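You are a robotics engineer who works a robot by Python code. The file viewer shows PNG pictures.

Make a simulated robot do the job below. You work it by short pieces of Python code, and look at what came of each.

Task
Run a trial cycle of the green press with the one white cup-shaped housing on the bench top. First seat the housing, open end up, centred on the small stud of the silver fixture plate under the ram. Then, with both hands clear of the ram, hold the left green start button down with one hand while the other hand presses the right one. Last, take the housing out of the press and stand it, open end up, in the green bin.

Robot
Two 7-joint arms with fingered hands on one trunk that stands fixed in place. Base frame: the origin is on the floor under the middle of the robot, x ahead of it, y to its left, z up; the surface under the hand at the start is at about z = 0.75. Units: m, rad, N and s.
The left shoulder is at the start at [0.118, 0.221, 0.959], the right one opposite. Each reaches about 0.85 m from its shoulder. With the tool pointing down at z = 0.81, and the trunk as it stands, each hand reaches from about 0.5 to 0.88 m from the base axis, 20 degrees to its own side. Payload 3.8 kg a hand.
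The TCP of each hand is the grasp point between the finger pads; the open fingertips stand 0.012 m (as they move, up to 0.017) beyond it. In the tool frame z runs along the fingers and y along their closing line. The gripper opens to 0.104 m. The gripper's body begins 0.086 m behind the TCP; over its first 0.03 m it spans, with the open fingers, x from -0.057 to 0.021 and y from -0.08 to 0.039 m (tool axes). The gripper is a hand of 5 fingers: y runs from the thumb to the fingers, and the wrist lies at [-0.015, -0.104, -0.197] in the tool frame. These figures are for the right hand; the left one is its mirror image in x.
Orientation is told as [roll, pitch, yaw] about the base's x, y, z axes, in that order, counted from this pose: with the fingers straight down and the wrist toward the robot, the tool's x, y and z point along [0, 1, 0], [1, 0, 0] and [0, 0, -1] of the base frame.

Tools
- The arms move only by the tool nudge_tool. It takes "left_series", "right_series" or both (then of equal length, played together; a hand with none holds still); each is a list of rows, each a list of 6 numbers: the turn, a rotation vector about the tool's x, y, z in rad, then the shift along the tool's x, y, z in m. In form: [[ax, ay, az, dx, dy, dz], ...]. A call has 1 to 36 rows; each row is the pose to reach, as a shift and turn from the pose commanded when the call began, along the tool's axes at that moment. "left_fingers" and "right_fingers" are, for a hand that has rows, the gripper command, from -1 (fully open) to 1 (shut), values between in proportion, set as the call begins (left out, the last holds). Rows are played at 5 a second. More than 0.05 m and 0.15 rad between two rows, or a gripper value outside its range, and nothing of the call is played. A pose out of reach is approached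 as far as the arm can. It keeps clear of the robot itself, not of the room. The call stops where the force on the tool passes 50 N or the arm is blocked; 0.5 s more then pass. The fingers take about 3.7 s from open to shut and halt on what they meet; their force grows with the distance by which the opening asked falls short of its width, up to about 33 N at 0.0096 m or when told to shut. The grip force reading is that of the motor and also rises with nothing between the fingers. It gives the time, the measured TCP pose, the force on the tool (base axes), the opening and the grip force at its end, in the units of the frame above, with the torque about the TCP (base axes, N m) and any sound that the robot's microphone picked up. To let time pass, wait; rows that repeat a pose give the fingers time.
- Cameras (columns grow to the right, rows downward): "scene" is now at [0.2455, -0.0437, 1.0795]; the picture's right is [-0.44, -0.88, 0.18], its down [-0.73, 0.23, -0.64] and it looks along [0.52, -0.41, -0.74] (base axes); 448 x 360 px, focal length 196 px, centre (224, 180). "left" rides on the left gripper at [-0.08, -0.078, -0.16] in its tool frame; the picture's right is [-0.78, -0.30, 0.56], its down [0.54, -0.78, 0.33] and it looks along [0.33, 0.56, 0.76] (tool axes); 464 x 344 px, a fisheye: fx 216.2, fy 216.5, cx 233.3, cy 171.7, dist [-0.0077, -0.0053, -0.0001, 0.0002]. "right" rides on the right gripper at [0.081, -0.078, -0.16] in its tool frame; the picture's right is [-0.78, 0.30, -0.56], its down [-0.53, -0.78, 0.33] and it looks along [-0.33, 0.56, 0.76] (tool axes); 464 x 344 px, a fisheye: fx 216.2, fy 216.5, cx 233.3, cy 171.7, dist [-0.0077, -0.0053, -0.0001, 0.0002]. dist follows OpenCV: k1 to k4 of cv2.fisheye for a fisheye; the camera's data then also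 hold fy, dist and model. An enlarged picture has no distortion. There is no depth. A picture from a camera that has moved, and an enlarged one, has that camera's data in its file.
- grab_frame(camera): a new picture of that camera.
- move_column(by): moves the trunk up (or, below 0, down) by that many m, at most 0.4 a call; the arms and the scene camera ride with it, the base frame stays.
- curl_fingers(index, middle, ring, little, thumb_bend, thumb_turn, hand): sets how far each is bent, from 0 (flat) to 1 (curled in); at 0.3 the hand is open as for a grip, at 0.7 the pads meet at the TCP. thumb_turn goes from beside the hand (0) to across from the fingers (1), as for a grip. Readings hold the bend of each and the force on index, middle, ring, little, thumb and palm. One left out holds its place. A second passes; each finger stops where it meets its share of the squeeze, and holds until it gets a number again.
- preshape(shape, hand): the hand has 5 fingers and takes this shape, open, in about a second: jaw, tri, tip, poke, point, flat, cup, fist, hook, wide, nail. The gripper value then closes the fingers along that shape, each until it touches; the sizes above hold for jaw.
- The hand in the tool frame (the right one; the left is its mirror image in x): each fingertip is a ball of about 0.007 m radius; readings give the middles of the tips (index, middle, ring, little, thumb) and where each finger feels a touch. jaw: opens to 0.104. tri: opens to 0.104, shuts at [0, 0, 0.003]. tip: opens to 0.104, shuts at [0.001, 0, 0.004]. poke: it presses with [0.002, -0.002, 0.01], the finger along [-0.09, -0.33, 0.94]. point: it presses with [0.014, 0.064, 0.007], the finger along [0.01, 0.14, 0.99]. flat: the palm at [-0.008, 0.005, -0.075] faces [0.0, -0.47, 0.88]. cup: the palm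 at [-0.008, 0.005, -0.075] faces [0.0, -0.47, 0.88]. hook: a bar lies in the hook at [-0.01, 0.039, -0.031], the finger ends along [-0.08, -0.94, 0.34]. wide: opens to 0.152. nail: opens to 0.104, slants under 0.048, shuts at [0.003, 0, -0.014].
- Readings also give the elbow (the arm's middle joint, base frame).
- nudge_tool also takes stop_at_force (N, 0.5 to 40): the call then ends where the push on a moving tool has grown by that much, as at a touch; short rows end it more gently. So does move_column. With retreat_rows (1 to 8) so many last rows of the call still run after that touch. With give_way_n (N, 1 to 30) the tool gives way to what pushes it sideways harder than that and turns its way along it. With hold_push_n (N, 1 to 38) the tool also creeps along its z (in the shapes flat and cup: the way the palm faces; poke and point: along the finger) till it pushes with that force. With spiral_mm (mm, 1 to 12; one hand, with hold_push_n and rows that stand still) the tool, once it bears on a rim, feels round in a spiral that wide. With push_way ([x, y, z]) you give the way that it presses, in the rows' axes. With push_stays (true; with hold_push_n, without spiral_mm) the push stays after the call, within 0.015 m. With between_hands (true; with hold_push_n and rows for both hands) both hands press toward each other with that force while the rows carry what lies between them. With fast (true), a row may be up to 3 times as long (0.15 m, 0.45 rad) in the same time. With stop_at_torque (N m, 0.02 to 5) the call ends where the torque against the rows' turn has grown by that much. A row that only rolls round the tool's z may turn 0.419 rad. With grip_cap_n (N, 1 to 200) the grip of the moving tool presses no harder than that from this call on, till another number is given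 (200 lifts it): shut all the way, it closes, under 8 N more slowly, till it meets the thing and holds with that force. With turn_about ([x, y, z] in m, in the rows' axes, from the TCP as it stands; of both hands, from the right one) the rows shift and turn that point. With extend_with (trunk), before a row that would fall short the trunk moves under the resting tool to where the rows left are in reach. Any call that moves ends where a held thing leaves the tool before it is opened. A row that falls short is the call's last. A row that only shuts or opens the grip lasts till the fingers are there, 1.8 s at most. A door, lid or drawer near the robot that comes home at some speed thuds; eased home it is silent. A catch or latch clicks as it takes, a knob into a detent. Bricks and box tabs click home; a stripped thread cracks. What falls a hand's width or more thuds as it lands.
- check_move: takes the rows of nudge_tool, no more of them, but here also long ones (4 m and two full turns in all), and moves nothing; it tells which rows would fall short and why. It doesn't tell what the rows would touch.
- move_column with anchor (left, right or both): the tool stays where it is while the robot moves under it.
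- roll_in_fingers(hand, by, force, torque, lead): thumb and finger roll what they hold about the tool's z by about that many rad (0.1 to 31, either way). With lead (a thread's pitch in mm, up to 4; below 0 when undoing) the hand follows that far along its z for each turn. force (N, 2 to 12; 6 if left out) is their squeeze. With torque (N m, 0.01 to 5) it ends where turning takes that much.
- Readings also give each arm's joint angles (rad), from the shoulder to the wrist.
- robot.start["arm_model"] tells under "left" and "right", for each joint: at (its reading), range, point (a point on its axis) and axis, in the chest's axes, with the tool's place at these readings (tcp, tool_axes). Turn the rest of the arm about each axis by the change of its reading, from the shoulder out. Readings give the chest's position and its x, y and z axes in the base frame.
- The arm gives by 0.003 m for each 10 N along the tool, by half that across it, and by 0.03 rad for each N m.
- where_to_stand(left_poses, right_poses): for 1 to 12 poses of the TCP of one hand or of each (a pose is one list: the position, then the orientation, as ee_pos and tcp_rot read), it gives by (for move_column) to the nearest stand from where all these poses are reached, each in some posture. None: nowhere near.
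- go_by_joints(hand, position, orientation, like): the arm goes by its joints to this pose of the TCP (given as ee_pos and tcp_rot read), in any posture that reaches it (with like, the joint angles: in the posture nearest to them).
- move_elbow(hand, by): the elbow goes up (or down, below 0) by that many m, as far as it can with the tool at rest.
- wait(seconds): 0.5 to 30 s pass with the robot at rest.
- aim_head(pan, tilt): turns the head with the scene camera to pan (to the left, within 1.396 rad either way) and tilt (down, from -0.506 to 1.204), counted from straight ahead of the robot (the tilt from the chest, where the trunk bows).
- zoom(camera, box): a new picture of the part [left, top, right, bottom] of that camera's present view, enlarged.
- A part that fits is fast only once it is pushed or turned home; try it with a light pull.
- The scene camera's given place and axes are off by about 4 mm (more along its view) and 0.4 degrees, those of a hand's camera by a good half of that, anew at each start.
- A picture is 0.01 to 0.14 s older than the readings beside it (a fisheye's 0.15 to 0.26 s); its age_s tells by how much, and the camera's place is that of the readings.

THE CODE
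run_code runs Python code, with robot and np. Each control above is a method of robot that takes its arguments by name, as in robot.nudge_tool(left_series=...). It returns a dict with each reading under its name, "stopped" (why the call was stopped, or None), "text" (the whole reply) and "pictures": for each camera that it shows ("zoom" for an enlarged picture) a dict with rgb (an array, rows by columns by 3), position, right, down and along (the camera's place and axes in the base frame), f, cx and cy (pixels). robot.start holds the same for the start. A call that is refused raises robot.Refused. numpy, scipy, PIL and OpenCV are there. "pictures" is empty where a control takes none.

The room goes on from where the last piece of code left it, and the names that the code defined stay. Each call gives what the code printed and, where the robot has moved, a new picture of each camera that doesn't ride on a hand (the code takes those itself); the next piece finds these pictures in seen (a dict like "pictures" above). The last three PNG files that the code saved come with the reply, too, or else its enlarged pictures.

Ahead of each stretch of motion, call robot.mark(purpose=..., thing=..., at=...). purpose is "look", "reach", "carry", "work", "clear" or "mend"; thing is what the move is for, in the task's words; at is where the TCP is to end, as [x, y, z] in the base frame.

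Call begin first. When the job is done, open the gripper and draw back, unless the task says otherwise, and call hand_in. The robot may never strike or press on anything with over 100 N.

Request:
begin()

```text
The code runs in /workdir/runs/start0.
time: 0.0
left_ee_pos: [0.4978, -0.0075, 1.0787]
left_tcp_rot: [0.001, 0.001, 0.001]
left_contact_force: [-0.5, 0.5, 0.1]
left_torque: [0.0, -0.01, -0.04]
left_finger_gap: 0.1038
left_gripper_force: 0.0
left_shape: jaw
left_bend: [0.3, 0.3, 0.3, 0.3, 0.3, 0.97]
left_finger forces: [0.0, 0.0, 0.0, 0.1, 0.1, 0.0]
left_fingertips: [[-0.0058, 0.0588, 0.0027], [0.0111, 0.0592, 0.0039], [0.028, 0.0595, 0.0], [0.0431, 0.0567, -0.0183], [0.0001, -0.059, 0.0019]]
left_joint angles: [2.403, 0.293, -1.072, 1.62, 1.375, -2.011, 1.234]
left_elbow: [0.3718, 0.2808, 1.0935]
right_ee_pos: [0.3229, -0.5016, 1.0569]
right_tcp_rot: [0.0, 0.0, 0.0]
right_contact_force: [0.5, 0.4, 0.3]
right_torque: [-0.02, -0.02, 0.0]
right_finger_gap: 0.1036
right_gripper_force: 0.1
right_shape: jaw
right_bend: [0.3, 0.3, 0.3, 0.3, 0.3, 0.97]
right_finger forces: [0.1, 0.0, 0.0, 0.0, 0.0, 0.1]
right_fingertips: [[0.006, 0.058, 0.0033], [-0.0108, 0.0592, 0.0041], [-0.0284, 0.0596, -0.0003], [-0.0432, 0.0575, -0.0193], [-0.0002, -0.0594, 0.0016]]
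right_joint angles: [-0.808, 1.339, 2.313, 1.813, 1.759, -2.011, 0.077]
right_elbow: [0.0666, -0.5099, 0.9626]
trunk travel left (down, up): [-0.067, 0.389]
chest position: [0.0813, -0.0005, 0.9737]
chest axes: [[0.9235, -0.0001, -0.3837], [0.0002, 1.0, 0.0001], [0.3837, -0.0002, 0.9235]]
head pan, tilt: [-0.494, 0.508]
at 0 s; pictures: scene
```

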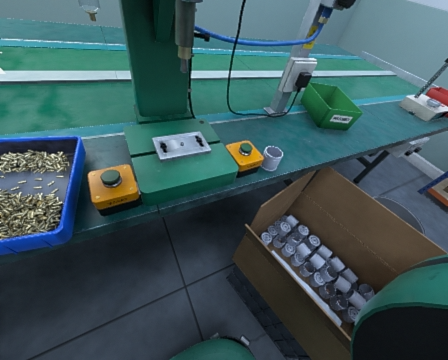

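```python
from PIL import Image
import json
s=robot.start
print(s.keys())
print({k:v for k,v in s['pictures']['scene'].items() if k!='rgb'})
print(json.dumps(s['arm_model'],default=lambda o:o.tolist()))
def save(p,name,scale=1):
    im=Image.fromarray(p['rgb'])
    if scale!=1: im=im.resize((int(im.width*scale),int(im.height*scale)),Image.LANCZOS)
    im.save(name)
save(s['pictures']['scene'],'s0.png',2.5)
z1=robot.zoom(camera='scene',box=[140,110,230,182])
print(z1['text'])
z1=z1['pictures']['zoom']
print({k:v for k,v in z1.items() if k!='rgb'}, z1['rgb'].shape)
z2=robot.zoom(camera='scene',box=[220,120,300,184])['pictures']['zoom']
save(z1,'z1.png',2);save(z2,'z2.png',2)
```

```text
dict_keys(['stopped', 'text', 'time', 'left_ee_pos', 'left_tcp_rot', 'left_contact_force', 'left_torque', 'left_finger_gap', 'left_gripper_force', 'left_shape', 'left_bend', 'left_finger forces', 'left_fingertips', 'left_joint angles', 'left_elbow', 'right_ee_pos', 'right_tcp_rot', 'right_contact_force', 'right_torque', 'right_finger_gap', 'right_gripper_force', 'right_shape', 'right_bend', 'right_finger forces', 'right_fingertips', 'right_joint angles', 'right_elbow', 'trunk travel left (down, up)', 'chest position', 'chest axes', 'head pan, tilt', 'pictures', 'arm_model'])
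{'position': array([ 0.2455, -0.0437,  1.0795]), 'right': array([-0.4378, -0.8805,  0.1817]), 'down': array([-0.7307,  0.2306, -0.6426]), 'along': array([ 0.5239, -0.4141, -0.7443]), 'f': 195.7, 'cx': 224.0, 'cy': 180.0, 'age_s': 0.041}
{"left": {"at": [2.40262, 0.29391, -1.07233, 1.62036, 1.37549, -2.0101, 1.23395], "range": [[-1.15192, 2.96706], [-0.40143, 2.56563], [-2.56563, 2.56563], [0.03491, 2.51327], [-2.86234, 2.86234], [-2.00713, 2.00713], [-3.00197, 3.00197]], "point": [[0.0396, 0.1522, 0.0001], [0.0396, 0.2212, 0.0001], [0.0961, 0.2466, 0.0621], [0.2224, 0.2809, 0.2219], [0.2187, 0.1986, 0.2933], [0.171, 0.0082, 0.3991], [0.2184, 0.0082, 0.3712]], "axis": [[0.0, -1.0, 0.0001], [-0.7394, 0.0001, 0.6733], [-0.6444, -0.2897, -0.7077], [0.7426, -0.4577, -0.4889], [0.2141, 0.8539, -0.4743], [-0.4784, -0.3317, -0.8131], [-0.8619, -0.0002, 0.5072]], "slides": [false, false, false, false, false, false, false], "tcp": [0.343, -0.0068, 0.2569], "tool_axes": [[-0.0008, 1.0, -0.001], [0.9237, 0.0012, 0.3831], [0.3831, -0.0006, -0.9237]]}, "right": {"at": [-0.80826, 1.33919, 2.31204, 1.81427, 1.75929, -2.0101, 0.07767], "range": [[-1.15192, 2.96706], [-0.40143, 2.56563], [-2.56563, 2.56563], [0.03491, 2.51327], [-2.86234, 2.86234], [-2.00713, 2.00713], [-3.00197, 3.00197]], "point": [[0.0396, -0.152, 0.0002], [0.0396, -0.221, 0.0002], [0.0251, -0.3063, -0.0137], [-0.0073, -0.5102, -0.017], [-0.0022, -0.532, 0.0897], [0.0181, -0.5163, 0.3113], [0.0655, -0.5163, 0.2834]], "axis": [[0.0, -1.0, 0.0001], [-0.691, 0.0001, 0.7228], [-0.166, -0.9733, -0.1586], [-0.9847, 0.1551, 0.079], [0.0908, 0.0704, 0.9934], [0.0386, -0.997, 0.0671], [0.862, -0.0007, -0.5068]], "slides": [false, false, false, false, false, false, false], "tcp": [0.1902, -0.5014, 0.1691], "tool_axes": [[0.0007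, 1.0, -0.0002], [0.9236, -0.0005, 0.3834], [0.3834, -0.0005, -0.9236]]}}
4.98 times; it has an f, cx and cy of its own
{'position': array([ 0.2455, -0.0437,  1.0795]), 'right': array([-0.4378, -0.8805,  0.1817]), 'down': array([-0.7307,  0.2306, -0.6426]), 'along': array([ 0.5239, -0.4141, -0.7443]), 'f': 974.0, 'cx': 418.1, 'cy': 349.2, 'age_s': 0.041} (360, 448, 3)
at 0 s; pictures: s0.png, z1.png, z2.png
```

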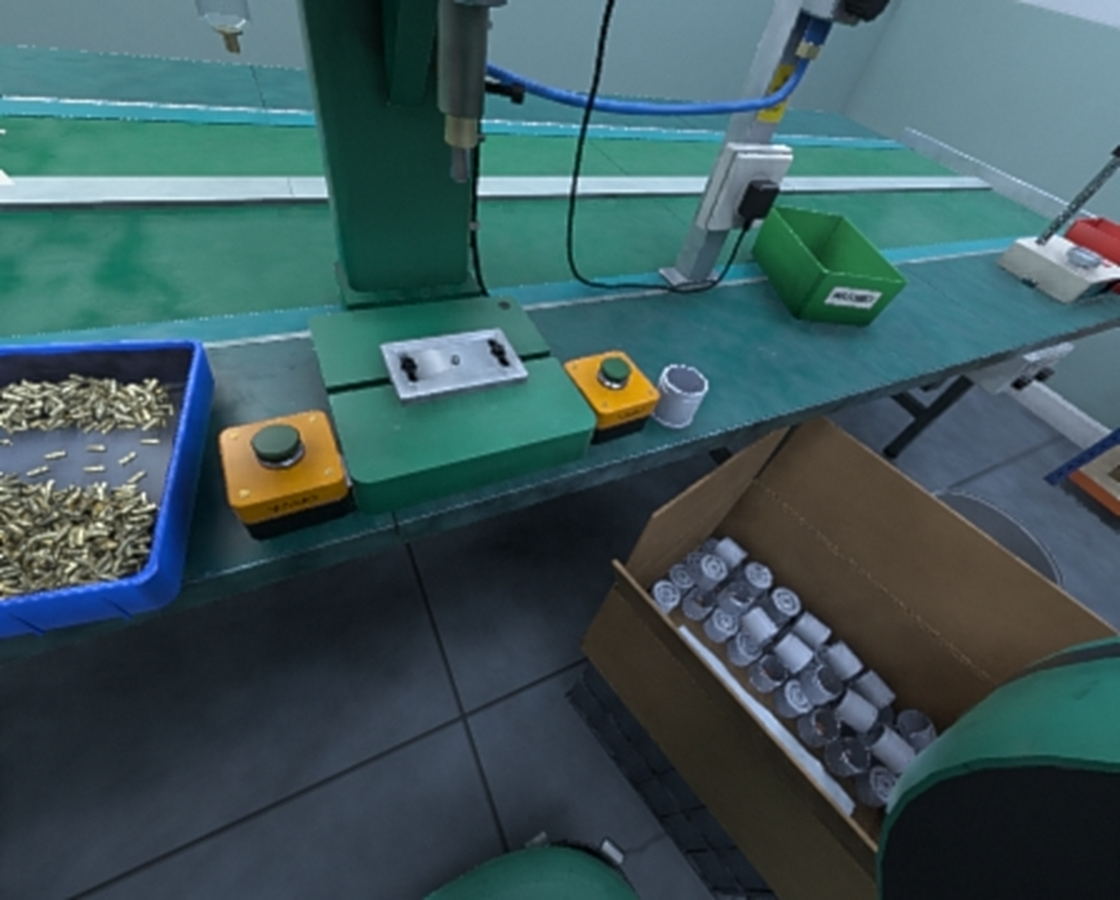

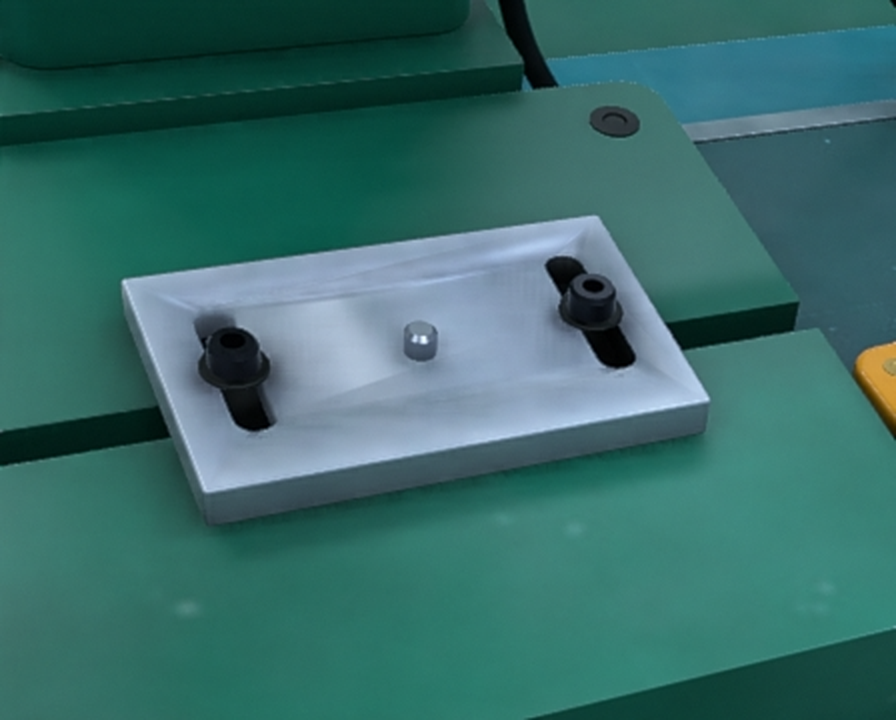

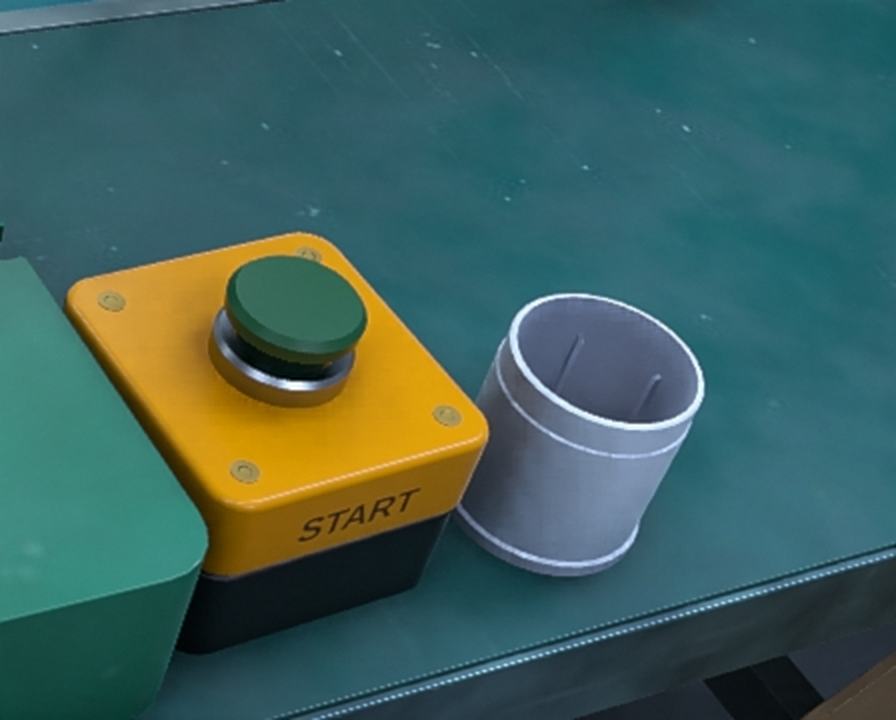

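```python
L0=robot.grab_frame(camera='left')['pictures']['left']
R0=robot.grab_frame(camera='right')['pictures']['right']
for p in (L0,R0): print({k:v for k,v in p.items() if k!='rgb'})
save(L0,'L0.png',2);save(R0,'R0.png',2)
z3=robot.zoom(camera='scene',box=[285,70,375,142])['pictures']['zoom']
save(z3,'z3.png',2)
```

```text
{'position': array([ 0.4188, -0.0875,  1.239 ]), 'right': array([-0.2955, -0.7759, -0.5574]), 'down': array([-0.7769,  0.5347, -0.3325]), 'along': array([ 0.5559,  0.3349, -0.7608]), 'f': 216.2, 'cx': 233.3, 'cy': 171.7, 'fy': 216.5, 'dist': array([-0.0077, -0.0053, -0.0001,  0.0002]), 'model': 'fisheye', 'age_s': 0.203}
{'position': array([ 0.2439, -0.4219,  1.2157]), 'right': array([ 0.2961, -0.7759,  0.557 ]), 'down': array([-0.7774, -0.5346, -0.3314]), 'along': array([ 0.5549, -0.3349, -0.7616]), 'f': 216.2, 'cx': 233.3, 'cy': 171.7, 'fy': 216.5, 'dist': array([-0.0077, -0.0053, -0.0001,  0.0002]), 'model': 'fisheye', 'age_s': 0.233}
at 0 s; pictures: L0.png, R0.png, z3.png
```

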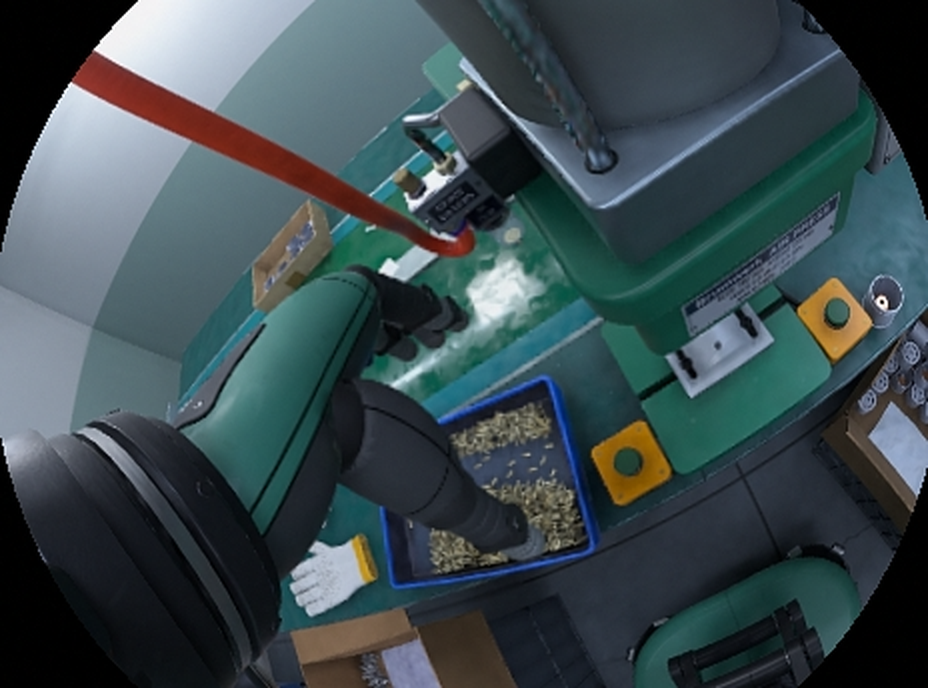

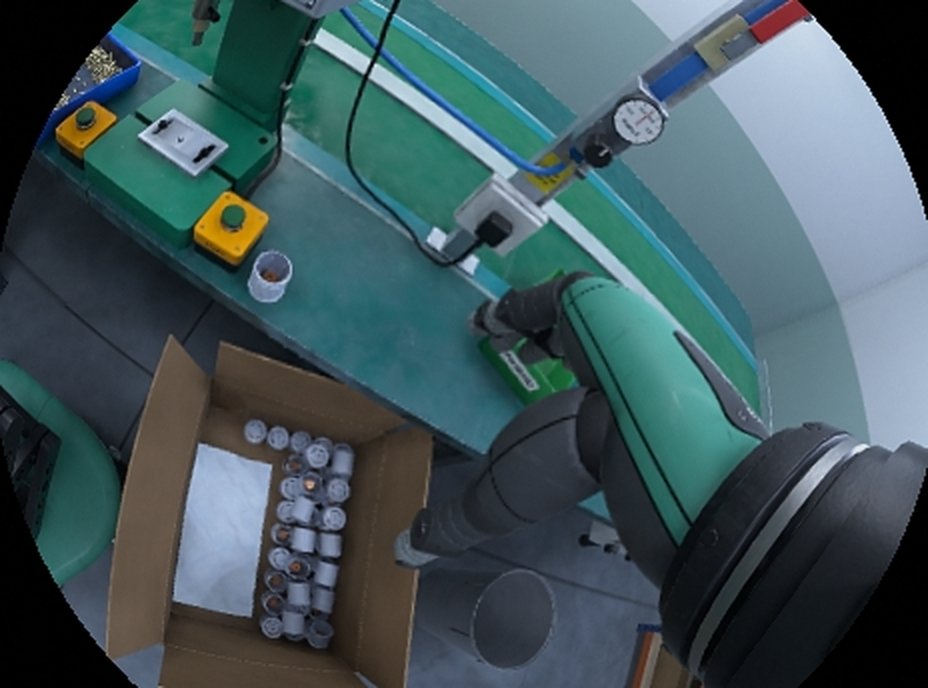

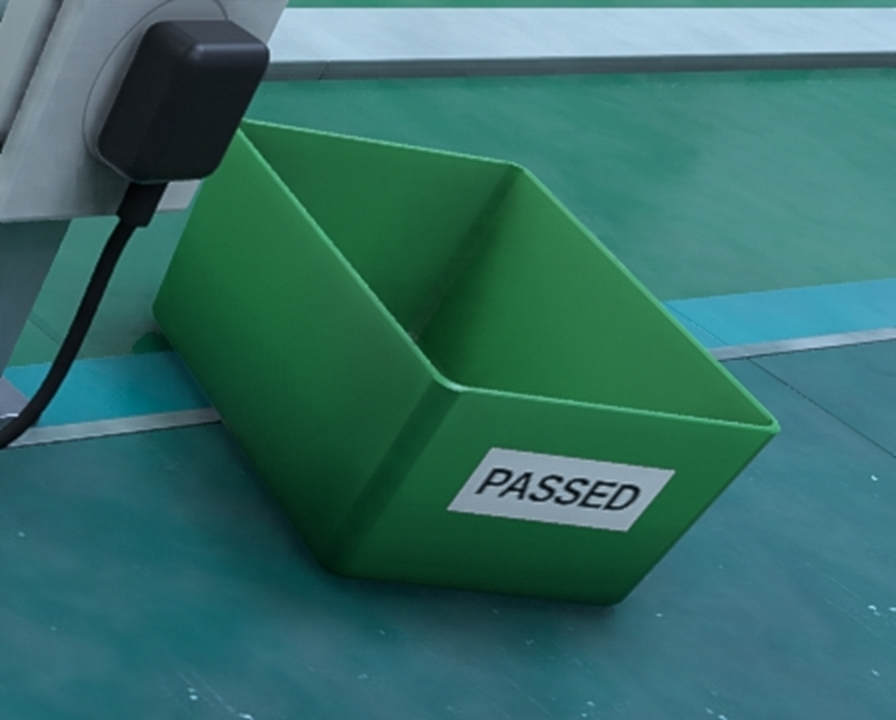

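```python
import cv2
from scipy.spatial.transform import Rotation as Rot
def ray(p,u,v):
    if p.get('model')=='fisheye':
        K=np.array([[p['f'],0,p['cx']],[0,p['fy'],p['cy']],[0,0,1]])
        x,y=cv2.fisheye.undistortPoints(np.array([[[u,v]]],float),K,np.array(p['dist'],float))[0,0]
    else:
        x=(u-p['cx'])/p['f'];y=(v-p['cy'])/p.get('fy',p['f'])
    d=x*np.array(p['right'])+y*np.array(p['down'])+np.array(p['along'])
    return np.array(p['position'],float),d/np.linalg.norm(d)
def proj(p,X):
    X=np.atleast_2d(X)-p['position']
    c=np.stack([X@p['right'],X@p['down'],X@p['along']],1)
    if p.get('model')=='fisheye':
        r=np.hypot(c[:,0],c[:,1]);th=np.arctan2(r,c[:,2]);k=p['dist']
        td=th*(1+k[0]*th**2+k[1]*th**4+k[2]*th**6+k[3]*th**8)
        return np.stack([p['cx']+p['f']*td*c[:,0]/r,p['cy']+p['fy']*td*c[:,1]/r],1)
    return np.stack([p['cx']+p['f']*c[:,0]/c[:,2],p['cy']+p.get('fy',p['f'])*c[:,1]/c[:,2]],1)
def tri(*rays):
    A=np.zeros((3,3));b=np.zeros(3)
    for o,d in rays:
        M=np.eye(3)-np.outer(d,d);A+=M;b+=M@o
    X=np.linalg.solve(A,b)
    return X,[round(float(np.linalg.norm(np.cross(X-o,d))),4) for o,d in rays]
def onz(r,z):
    o,d=r;return o+d*(z-o[2])/d[2]
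def zoom(cam,box,name=None,scale=2):
    p=robot.zoom(camera=cam,box=[int(b) for b in box])['pictures']['zoom']
    if name: save(p,name,scale)
    return p
def r2(p,u,v,s=2): return ray(p,(u+0.5)/s-0.5,(v+0.5)/s-0.5)
Lp=zoom('left',[320,140,400,200],'Lp.png')
Rp=zoom('right',[52,42,132,102],'Rp.png')
Rh=zoom('right',[85,90,165,155],'Rh.png')
for p in (Lp,Rp,Rh): print({k:v for k,v in p.items() if k!='rgb'},p['rgb'].shape)
```

```text
{'position': array([ 0.4188, -0.0875,  1.239 ]), 'right': array([-0.2955, -0.7759, -0.5574]), 'down': array([-0.7769,  0.5347, -0.3325]), 'along': array([ 0.5559,  0.3349, -0.7608]), 'f': 818.1, 'cx': -347.6, 'cy': 240.3, 'age_s': 0.203} (464, 464, 3)
{'position': array([ 0.2439, -0.4219,  1.2157]), 'right': array([ 0.2961, -0.7759,  0.557 ]), 'down': array([-0.7774, -0.5346, -0.3314]), 'along': array([ 0.5549, -0.3349, -0.7616]), 'f': 529.2, 'cx': 743.4, 'cy': 593.5, 'age_s': 0.233} (464, 464, 3)
{'position': array([ 0.2439, -0.4219,  1.2157]), 'right': array([ 0.2961, -0.7759,  0.557 ]), 'down': array([-0.7774, -0.5346, -0.3314]), 'along': array([ 0.5549, -0.3349, -0.7616]), 'f': 838.8, 'cx': 738.7, 'cy': 468.7, 'age_s': 0.233} (464, 464, 3)
at 0 s; pictures: Lp.png, Rp.png, Rh.png
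```

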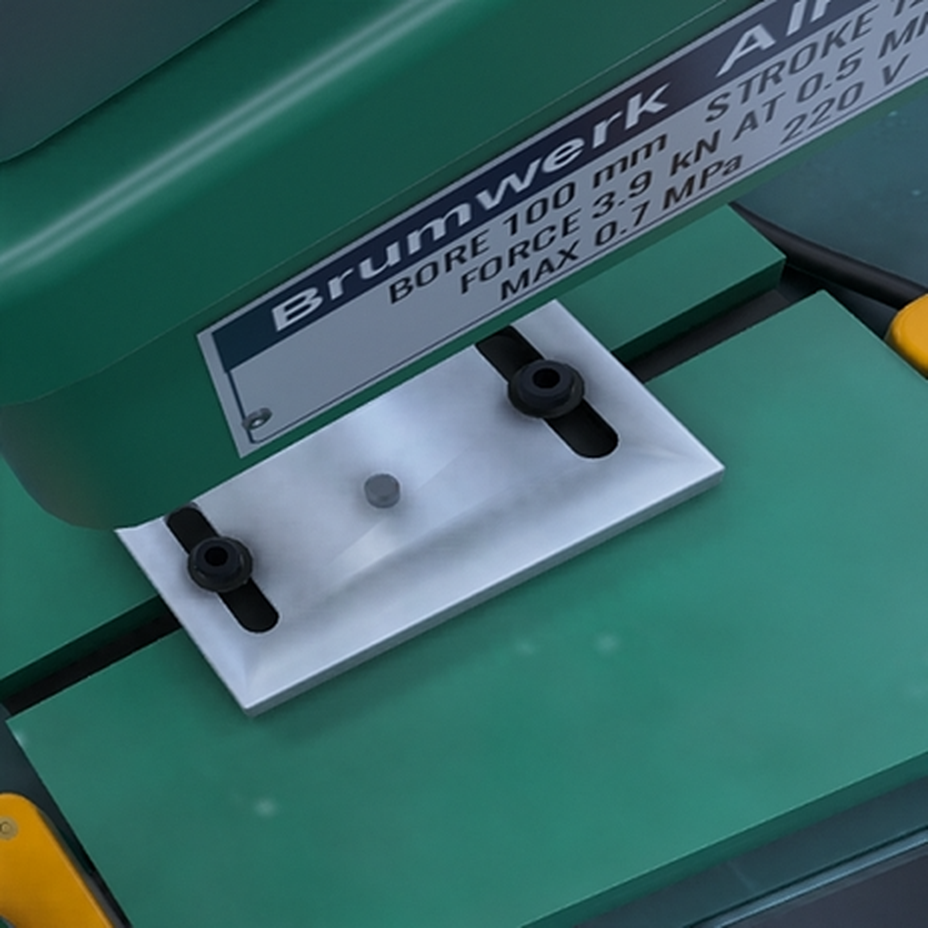

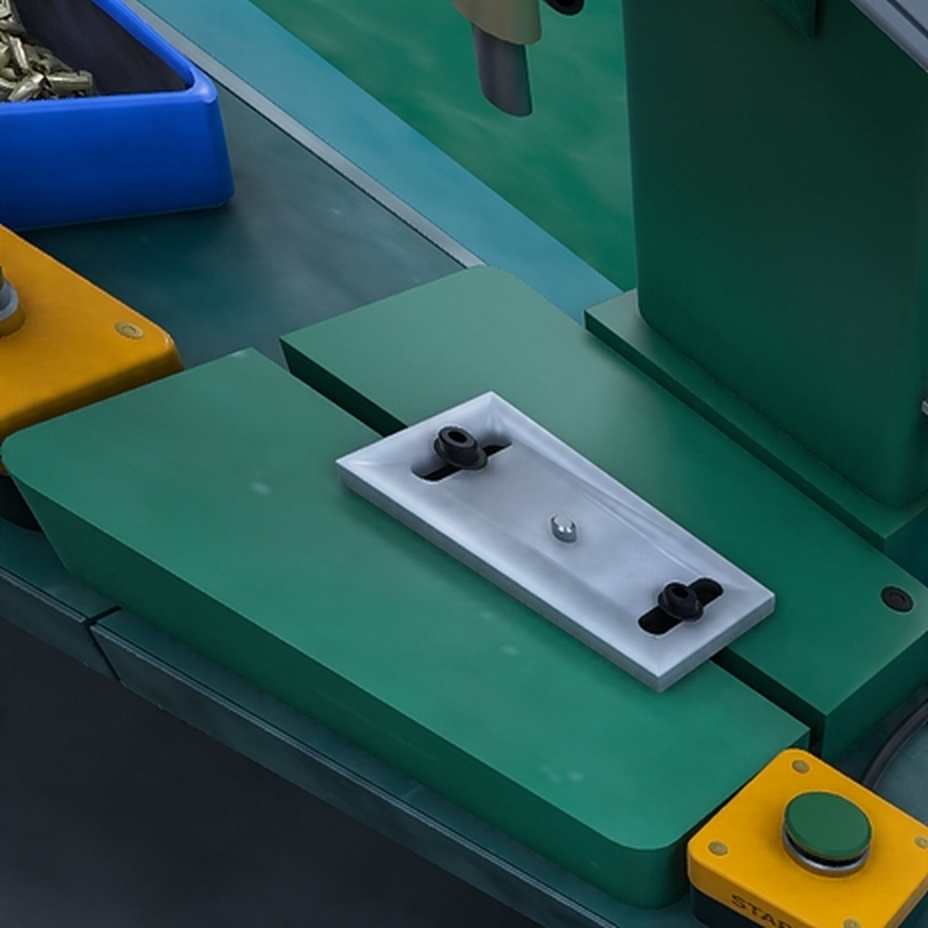

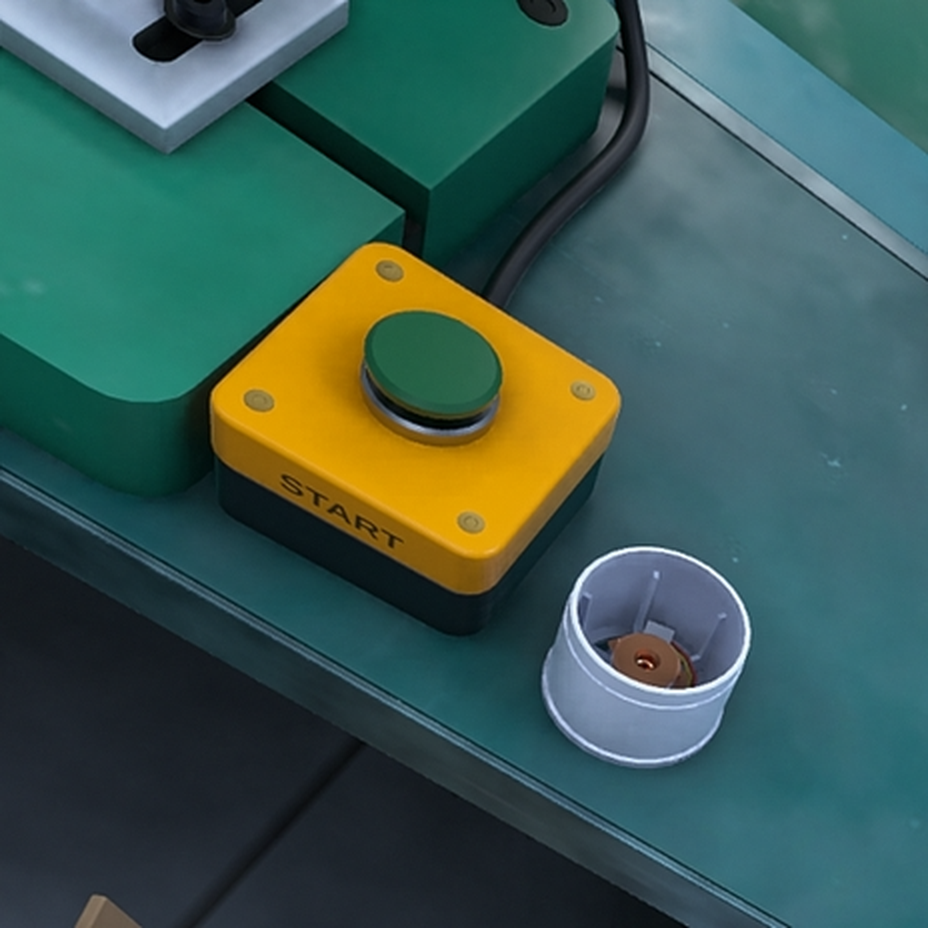

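```python
np.set_printoptions(precision=4,suppress=True)
F={
'stud_top':[(z1,422,330),(Lp,380,487),(Rp,563,521)],
'plate_FL':[(z1,204,493),(Lp,247,708),(Rp,336,461)],
'plate_FR':[(z1,709,400),(Lp,724,467),(Rp,660,676)],
'plate_BR':[(z1,597,215),(Rp,775,595)],
'plate_BL':[(z1,122,281),(Rp,492,391)],
'boltL':[(z1,232,340),(Lp,215,555),(Rp,457,437)],
'boltR':[(z1,594,285),(Lp,546,377),(Rp,681,592)],
'btnR':[(z2,297,301),(Rh,434,359),(Rp,828,823)],
'scrR_FL':[(z2,244,471),(Rh,258,400)],
'scrR_FR':[(z2,447,415),(Rh,470,522)],
'scrR_BL':[(z2,112,300),(Rh,389,270)],
'housing_top':[(z2,607,361),(Rh,660,620)],
}
for k,v in F.items():
    print(k,*tri(*[r2(*a) for a in v]))
Lb=zoom('left',[285,205,345,255],'Lb.png')
Lh=zoom('left',[400,125,460,185],'Lh.png')
z4=zoom('scene',[75,155,155,219],'z4.png')
```

```text
stud_top [ 0.5552 -0.1541  0.807 ] [0.0012, 0.0011, 0.0019]
plate_FL [ 0.5261 -0.1017  0.8   ] [0.0014, 0.001, 0.0023]
plate_FR [ 0.5262 -0.209   0.8002] [0.0012, 0.001, 0.0018]
plate_BR [ 0.5899 -0.2093  0.8022] [0.0016, 0.0016]
plate_BL [ 0.5903 -0.1019  0.8016] [0.0017, 0.0017]
boltL [ 0.559  -0.1161  0.8083] [0.0015, 0.0012, 0.0026]
boltR [ 0.5588 -0.1944  0.8087] [0.0014, 0.0012, 0.0021]
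btnR [ 0.5051 -0.2861  0.8105] [0.0017, 0.0007, 0.001]
scrR_FL [ 0.4787 -0.2626  0.7953] [0.0012, 0.0012]
scrR_FR [ 0.4808 -0.3124  0.7961] [0.001, 0.001]
scrR_BL [ 0.53   -0.2598  0.7961] [0.0013, 0.0013]
housing_top [ 0.4866 -0.359   0.7952] [0.0008, 0.0008]
at 0 s; pictures: Lb.png, Lh.png, z4.png
```

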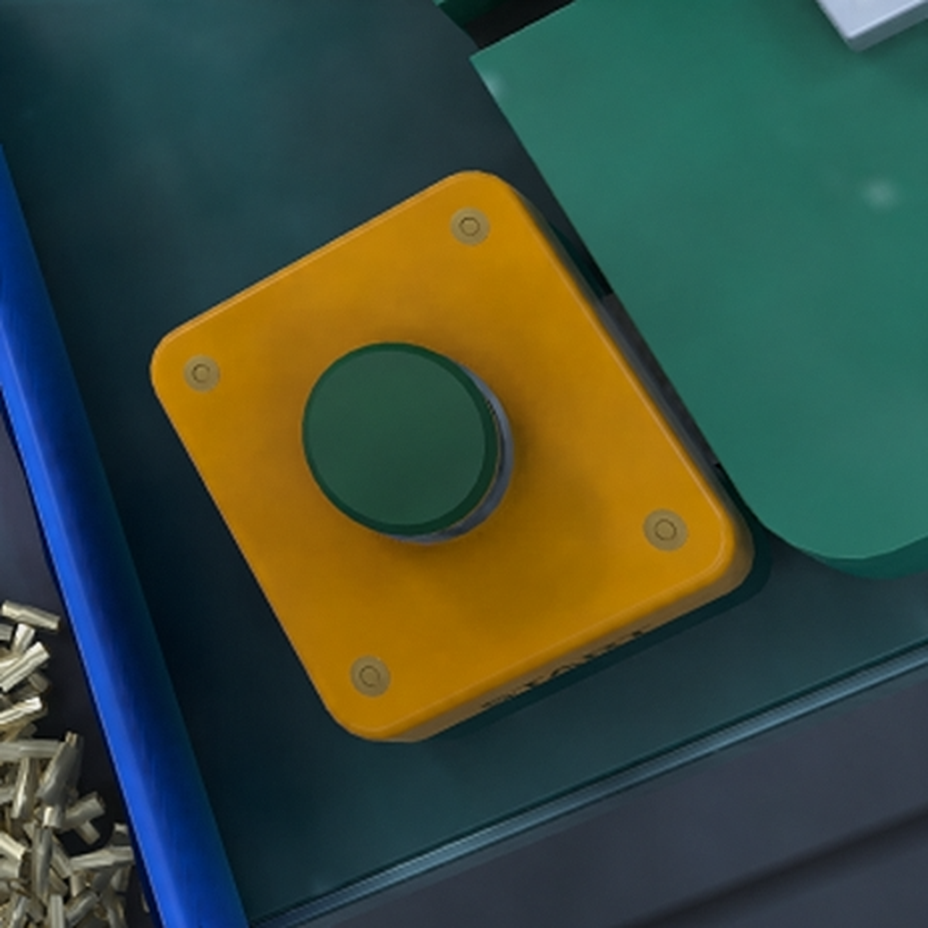

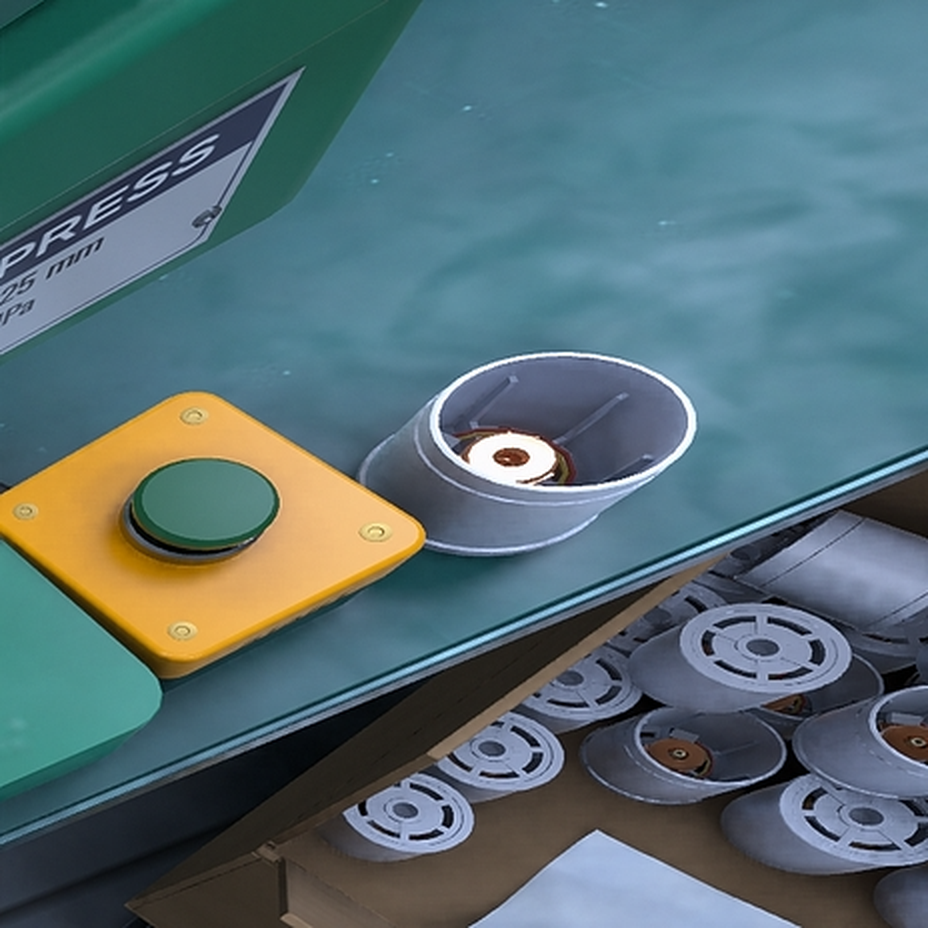

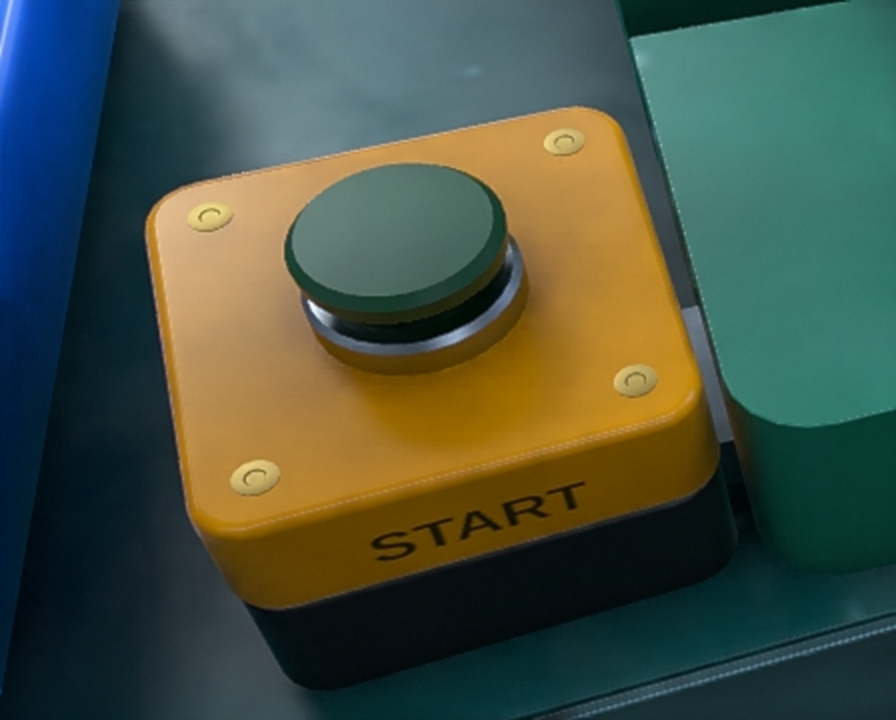

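```python
F.update({
'btnL':[(z4,396,229),(Lb,396,436)],
'scrL_FL':[(z4,255,477),(Lb,369,676)],
'scrL_FR':[(z4,635,380),(Lb,665,529)],
'scrL_BL':[(z4,210,216),(Lb,201,373)],
'scrL_BR':[(z4,564,142),(Lb,469,226),(Rp,129,330)],
'btnR':[(z2,297,301),(Rh,434,359),(Rp,828,823),(Lh,207,500)],
'scrR_FL':[(z2,244,471),(Rh,258,400),(Lh,181,631)],
'scrR_FR':[(z2,447,415),(Rh,470,522),(Lh,375,532)],
'scrR_BL':[(z2,112,300),(Rh,389,270),(Lh,25,511)],
'scrR_BR':[(Rh,582,390),(Lh,194,415)],
'housing_top':[(z2,607,361),(Rh,660,620),(Lh,563,421)],
'housing_in':[(Rh,647,659),(Lh,511,457)],
})
for k,v in F.items():
    print(k,*tri(*[r2(*a) for a in v]))
z5=zoom('scene',[115,0,235,96],'z5.png')
Rr=zoom('right',[80,0,190,70],'Rr.png')
Rb=zoom('right',[205,80,325,210],'Rb.png')
```

```text
stud_top [ 0.5552 -0.1541  0.807 ] [0.0012, 0.0011, 0.0019]
plate_FL [ 0.5261 -0.1017  0.8   ] [0.0014, 0.001, 0.0023]
plate_FR [ 0.5262 -0.209   0.8002] [0.0012, 0.001, 0.0018]
plate_BR [ 0.5899 -0.2093  0.8022] [0.0016, 0.0016]
plate_BL [ 0.5903 -0.1019  0.8016] [0.0017, 0.0017]
boltL [ 0.559  -0.1161  0.8083] [0.0015, 0.0012, 0.0026]
boltR [ 0.5588 -0.1944  0.8087] [0.0014, 0.0012, 0.0021]
btnR [ 0.5067 -0.2858  0.8092] [0.0017, 0.0012, 0.0016, 0.0018]
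scrR_FL [ 0.4802 -0.2622  0.7939] [0.0014, 0.0018, 0.0015]
scrR_FR [ 0.4826 -0.3122  0.7943] [0.0016, 0.0017, 0.0018]
scrR_BL [ 0.5318 -0.2595  0.7946] [0.0015, 0.0019, 0.0015]
housing_top [ 0.4883 -0.3591  0.7937] [0.0013, 0.0016, 0.0016]
btnL [ 0.502  -0.0147  0.8105] [0.0006, 0.0006]
scrL_FL [0.4753 0.0097 0.7945] [0.0008, 0.0008]
scrL_FR [ 0.4772 -0.0404  0.7942] [0.0006, 0.0006]
scrL_BL [0.5269 0.0112 0.7951] [0.0007, 0.0007]
scrL_BR [ 0.5279 -0.0386  0.7936] [0.0016, 0.001, 0.0024]
scrR_BR [ 0.5354 -0.309   0.7918] [0.0012, 0.0012]
housing_in [ 0.4902 -0.3592  0.7673] [0.001, 0.001]
at 0 s; pictures: z5.png, Rr.png, Rb.png
```

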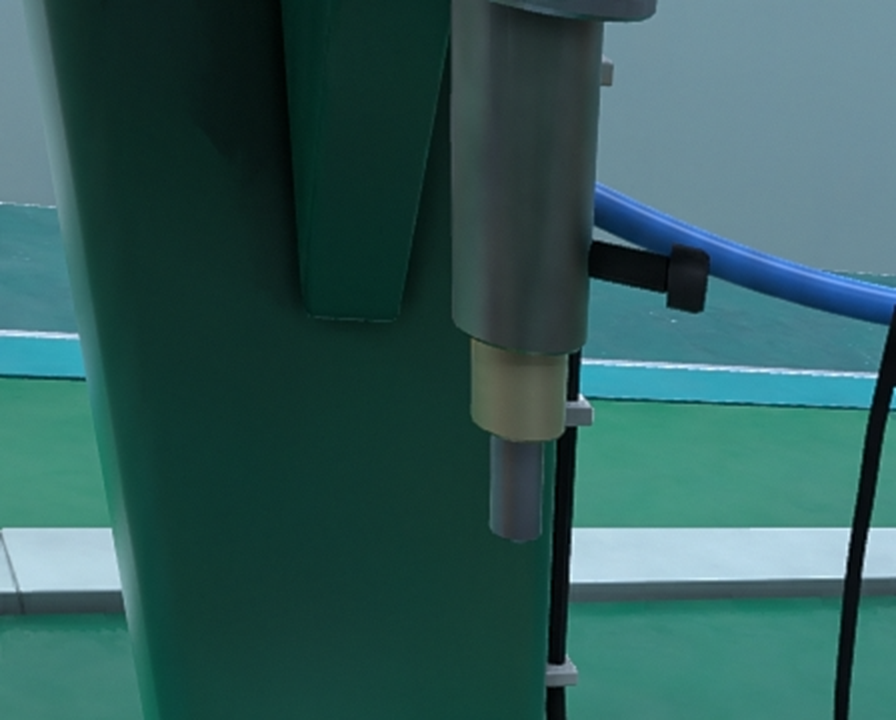

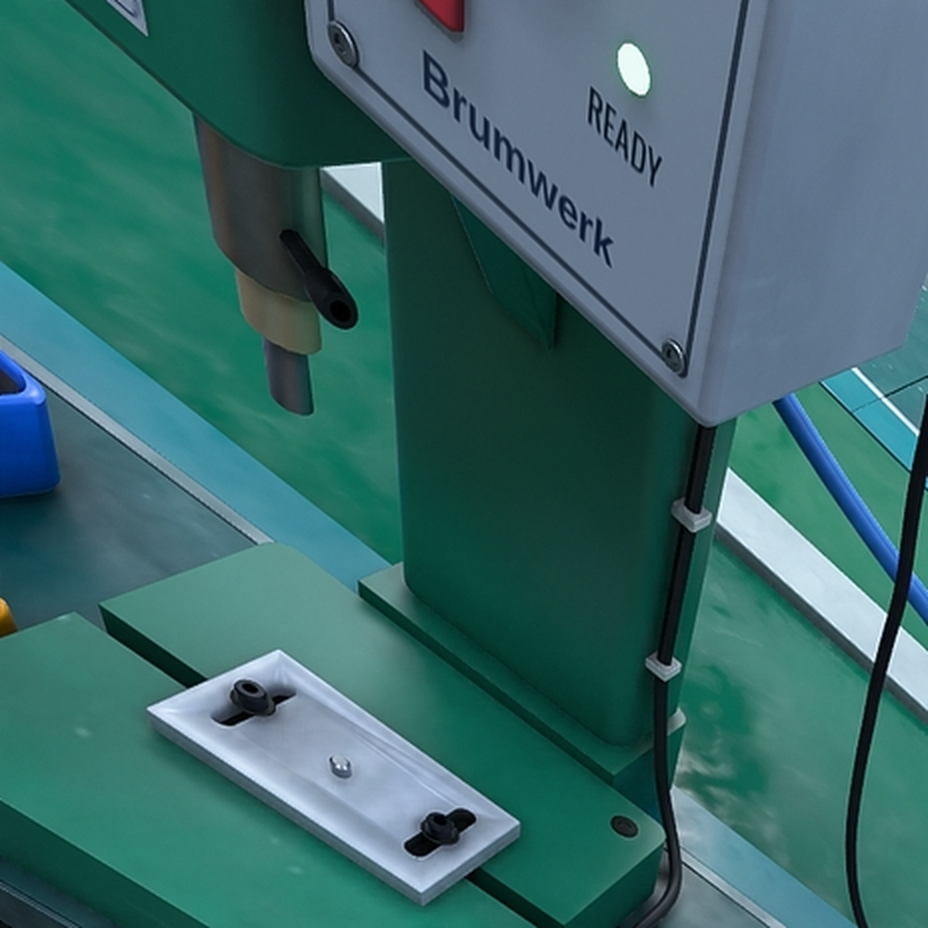

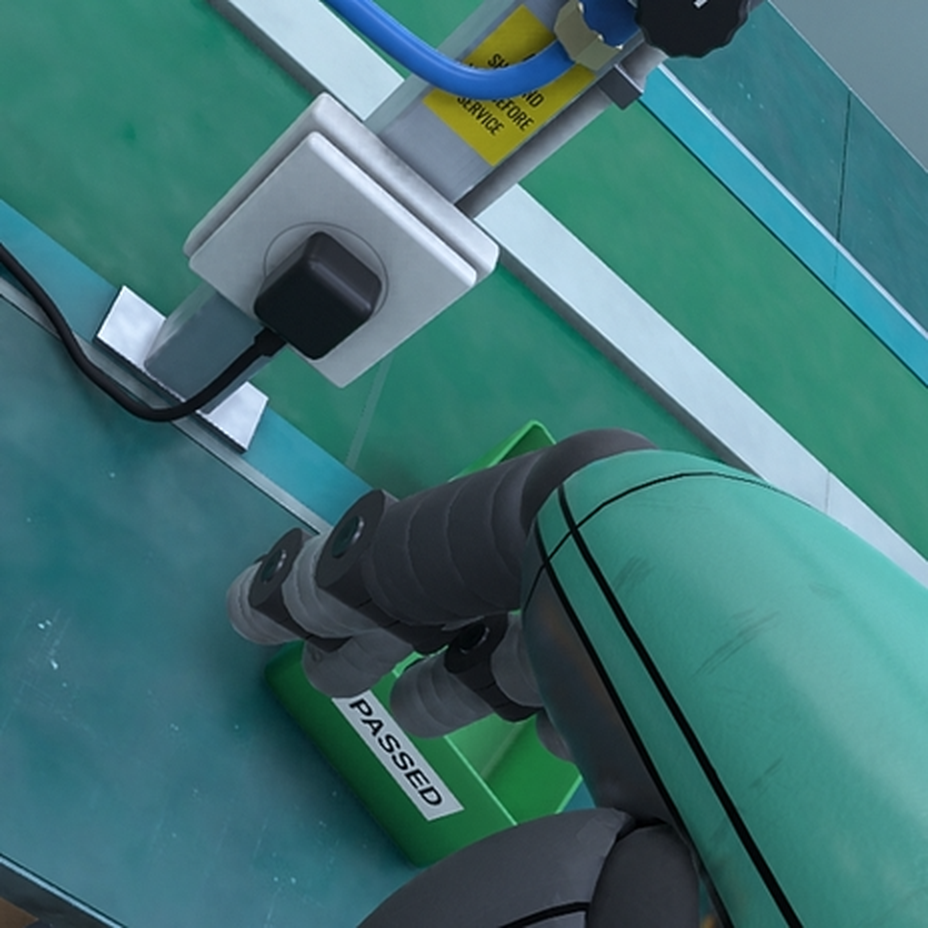

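```python
G={
'ram_tip':[(z5,516,533),(Rr,292,403)],
'setscrew':[(z5,705,280),(Rr,340,310)],
'label_TR':[(z3,675,471),(Rb,463,809)],
'label_BR':[(z3,628,531),(Rb,428,821)],
'label_BL':[(z3,447,511),(Rb,332,698)],
'bin_BLtop':[(z3,238,120),(Rb,535,421)],
'bin_FLbot':[(z3,333,572),(Rb,265,672)],
'bin_FRbot':[(z3,617,604),(Rb,417,868)],
'rib_R':[(z5,399,320),(Rr,553,347)],
}
for k,v in G.items():
    print(k,*tri(*[r2(*a) for a in v]))
for n,uv in dict(FLb=(333,572),FRb=(617,604),BLb=(154,312)).items(): print(n,onz(r2(z3,*uv),0.75))
for z in (0.81,0.82,0.83,0.84):
    print(z,[onz(r2(z3,*uv),z) for uv in [(448,386),(779,429),(517,163),(238,120)]])
Lc=zoom('left',[380,20,464,110],'Lc.png')
Rc=zoom('right',[110,0,210,50],'Rc.png')
Ld=zoom('left',[240,40,440,200],'Ld.png')
```

```text
ram_tip [ 0.5536 -0.1543  0.9489] [0.0022, 0.0022]
setscrew [ 0.539  -0.1841  0.999 ] [0.0026, 0.0026]
label_TR [ 0.5449 -0.7223  0.8138] [0.0002, 0.0002]
label_BR [ 0.5459 -0.7231  0.7905] [0.0005, 0.0005]
label_BL [ 0.5718 -0.6605  0.7889] [0.0005, 0.0005]
bin_BLtop [ 0.7458 -0.6947  0.8344] [0.0001, 0.0001]
bin_FLbot [ 0.584  -0.6403  0.7599] [0.001, 0.001]
bin_FRbot [ 0.5428 -0.7454  0.7599] [0.0004, 0.0004]
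rib_R [ 0.6679 -0.1627  0.9526] [0.0012, 0.0012]
FLb [ 0.593  -0.6579  0.75  ]
FRb [ 0.5514 -0.7667  0.75  ]
BLb [ 0.7605 -0.7204  0.75  ]
0.81 [array([ 0.6083, -0.6826,  0.81  ]), array([ 0.5618, -0.8083,  0.81  ]), array([ 0.7513, -0.8837,  0.81  ]), array([ 0.7958, -0.7597,  0.81  ])]
0.82 [array([ 0.5948, -0.6589,  0.82  ]), array([ 0.5501, -0.78  ,  0.82  ]), array([ 0.7326, -0.8526,  0.82  ]), array([ 0.7754, -0.7331,  0.82  ])]
0.83 [array([ 0.5814, -0.6352,  0.83  ]), array([ 0.5384, -0.7516,  0.83  ]), array([ 0.7138, -0.8214,  0.83  ]), array([ 0.755 , -0.7066,  0.83  ])]
0.84 [array([ 0.5679, -0.6115,  0.84  ]), array([ 0.5266, -0.7232,  0.84  ]), array([ 0.695 , -0.7902,  0.84  ]), array([ 0.7346, -0.68  ,  0.84  ])]
at 0 s; pictures: Lc.png, Rc.png, Ld.png
```

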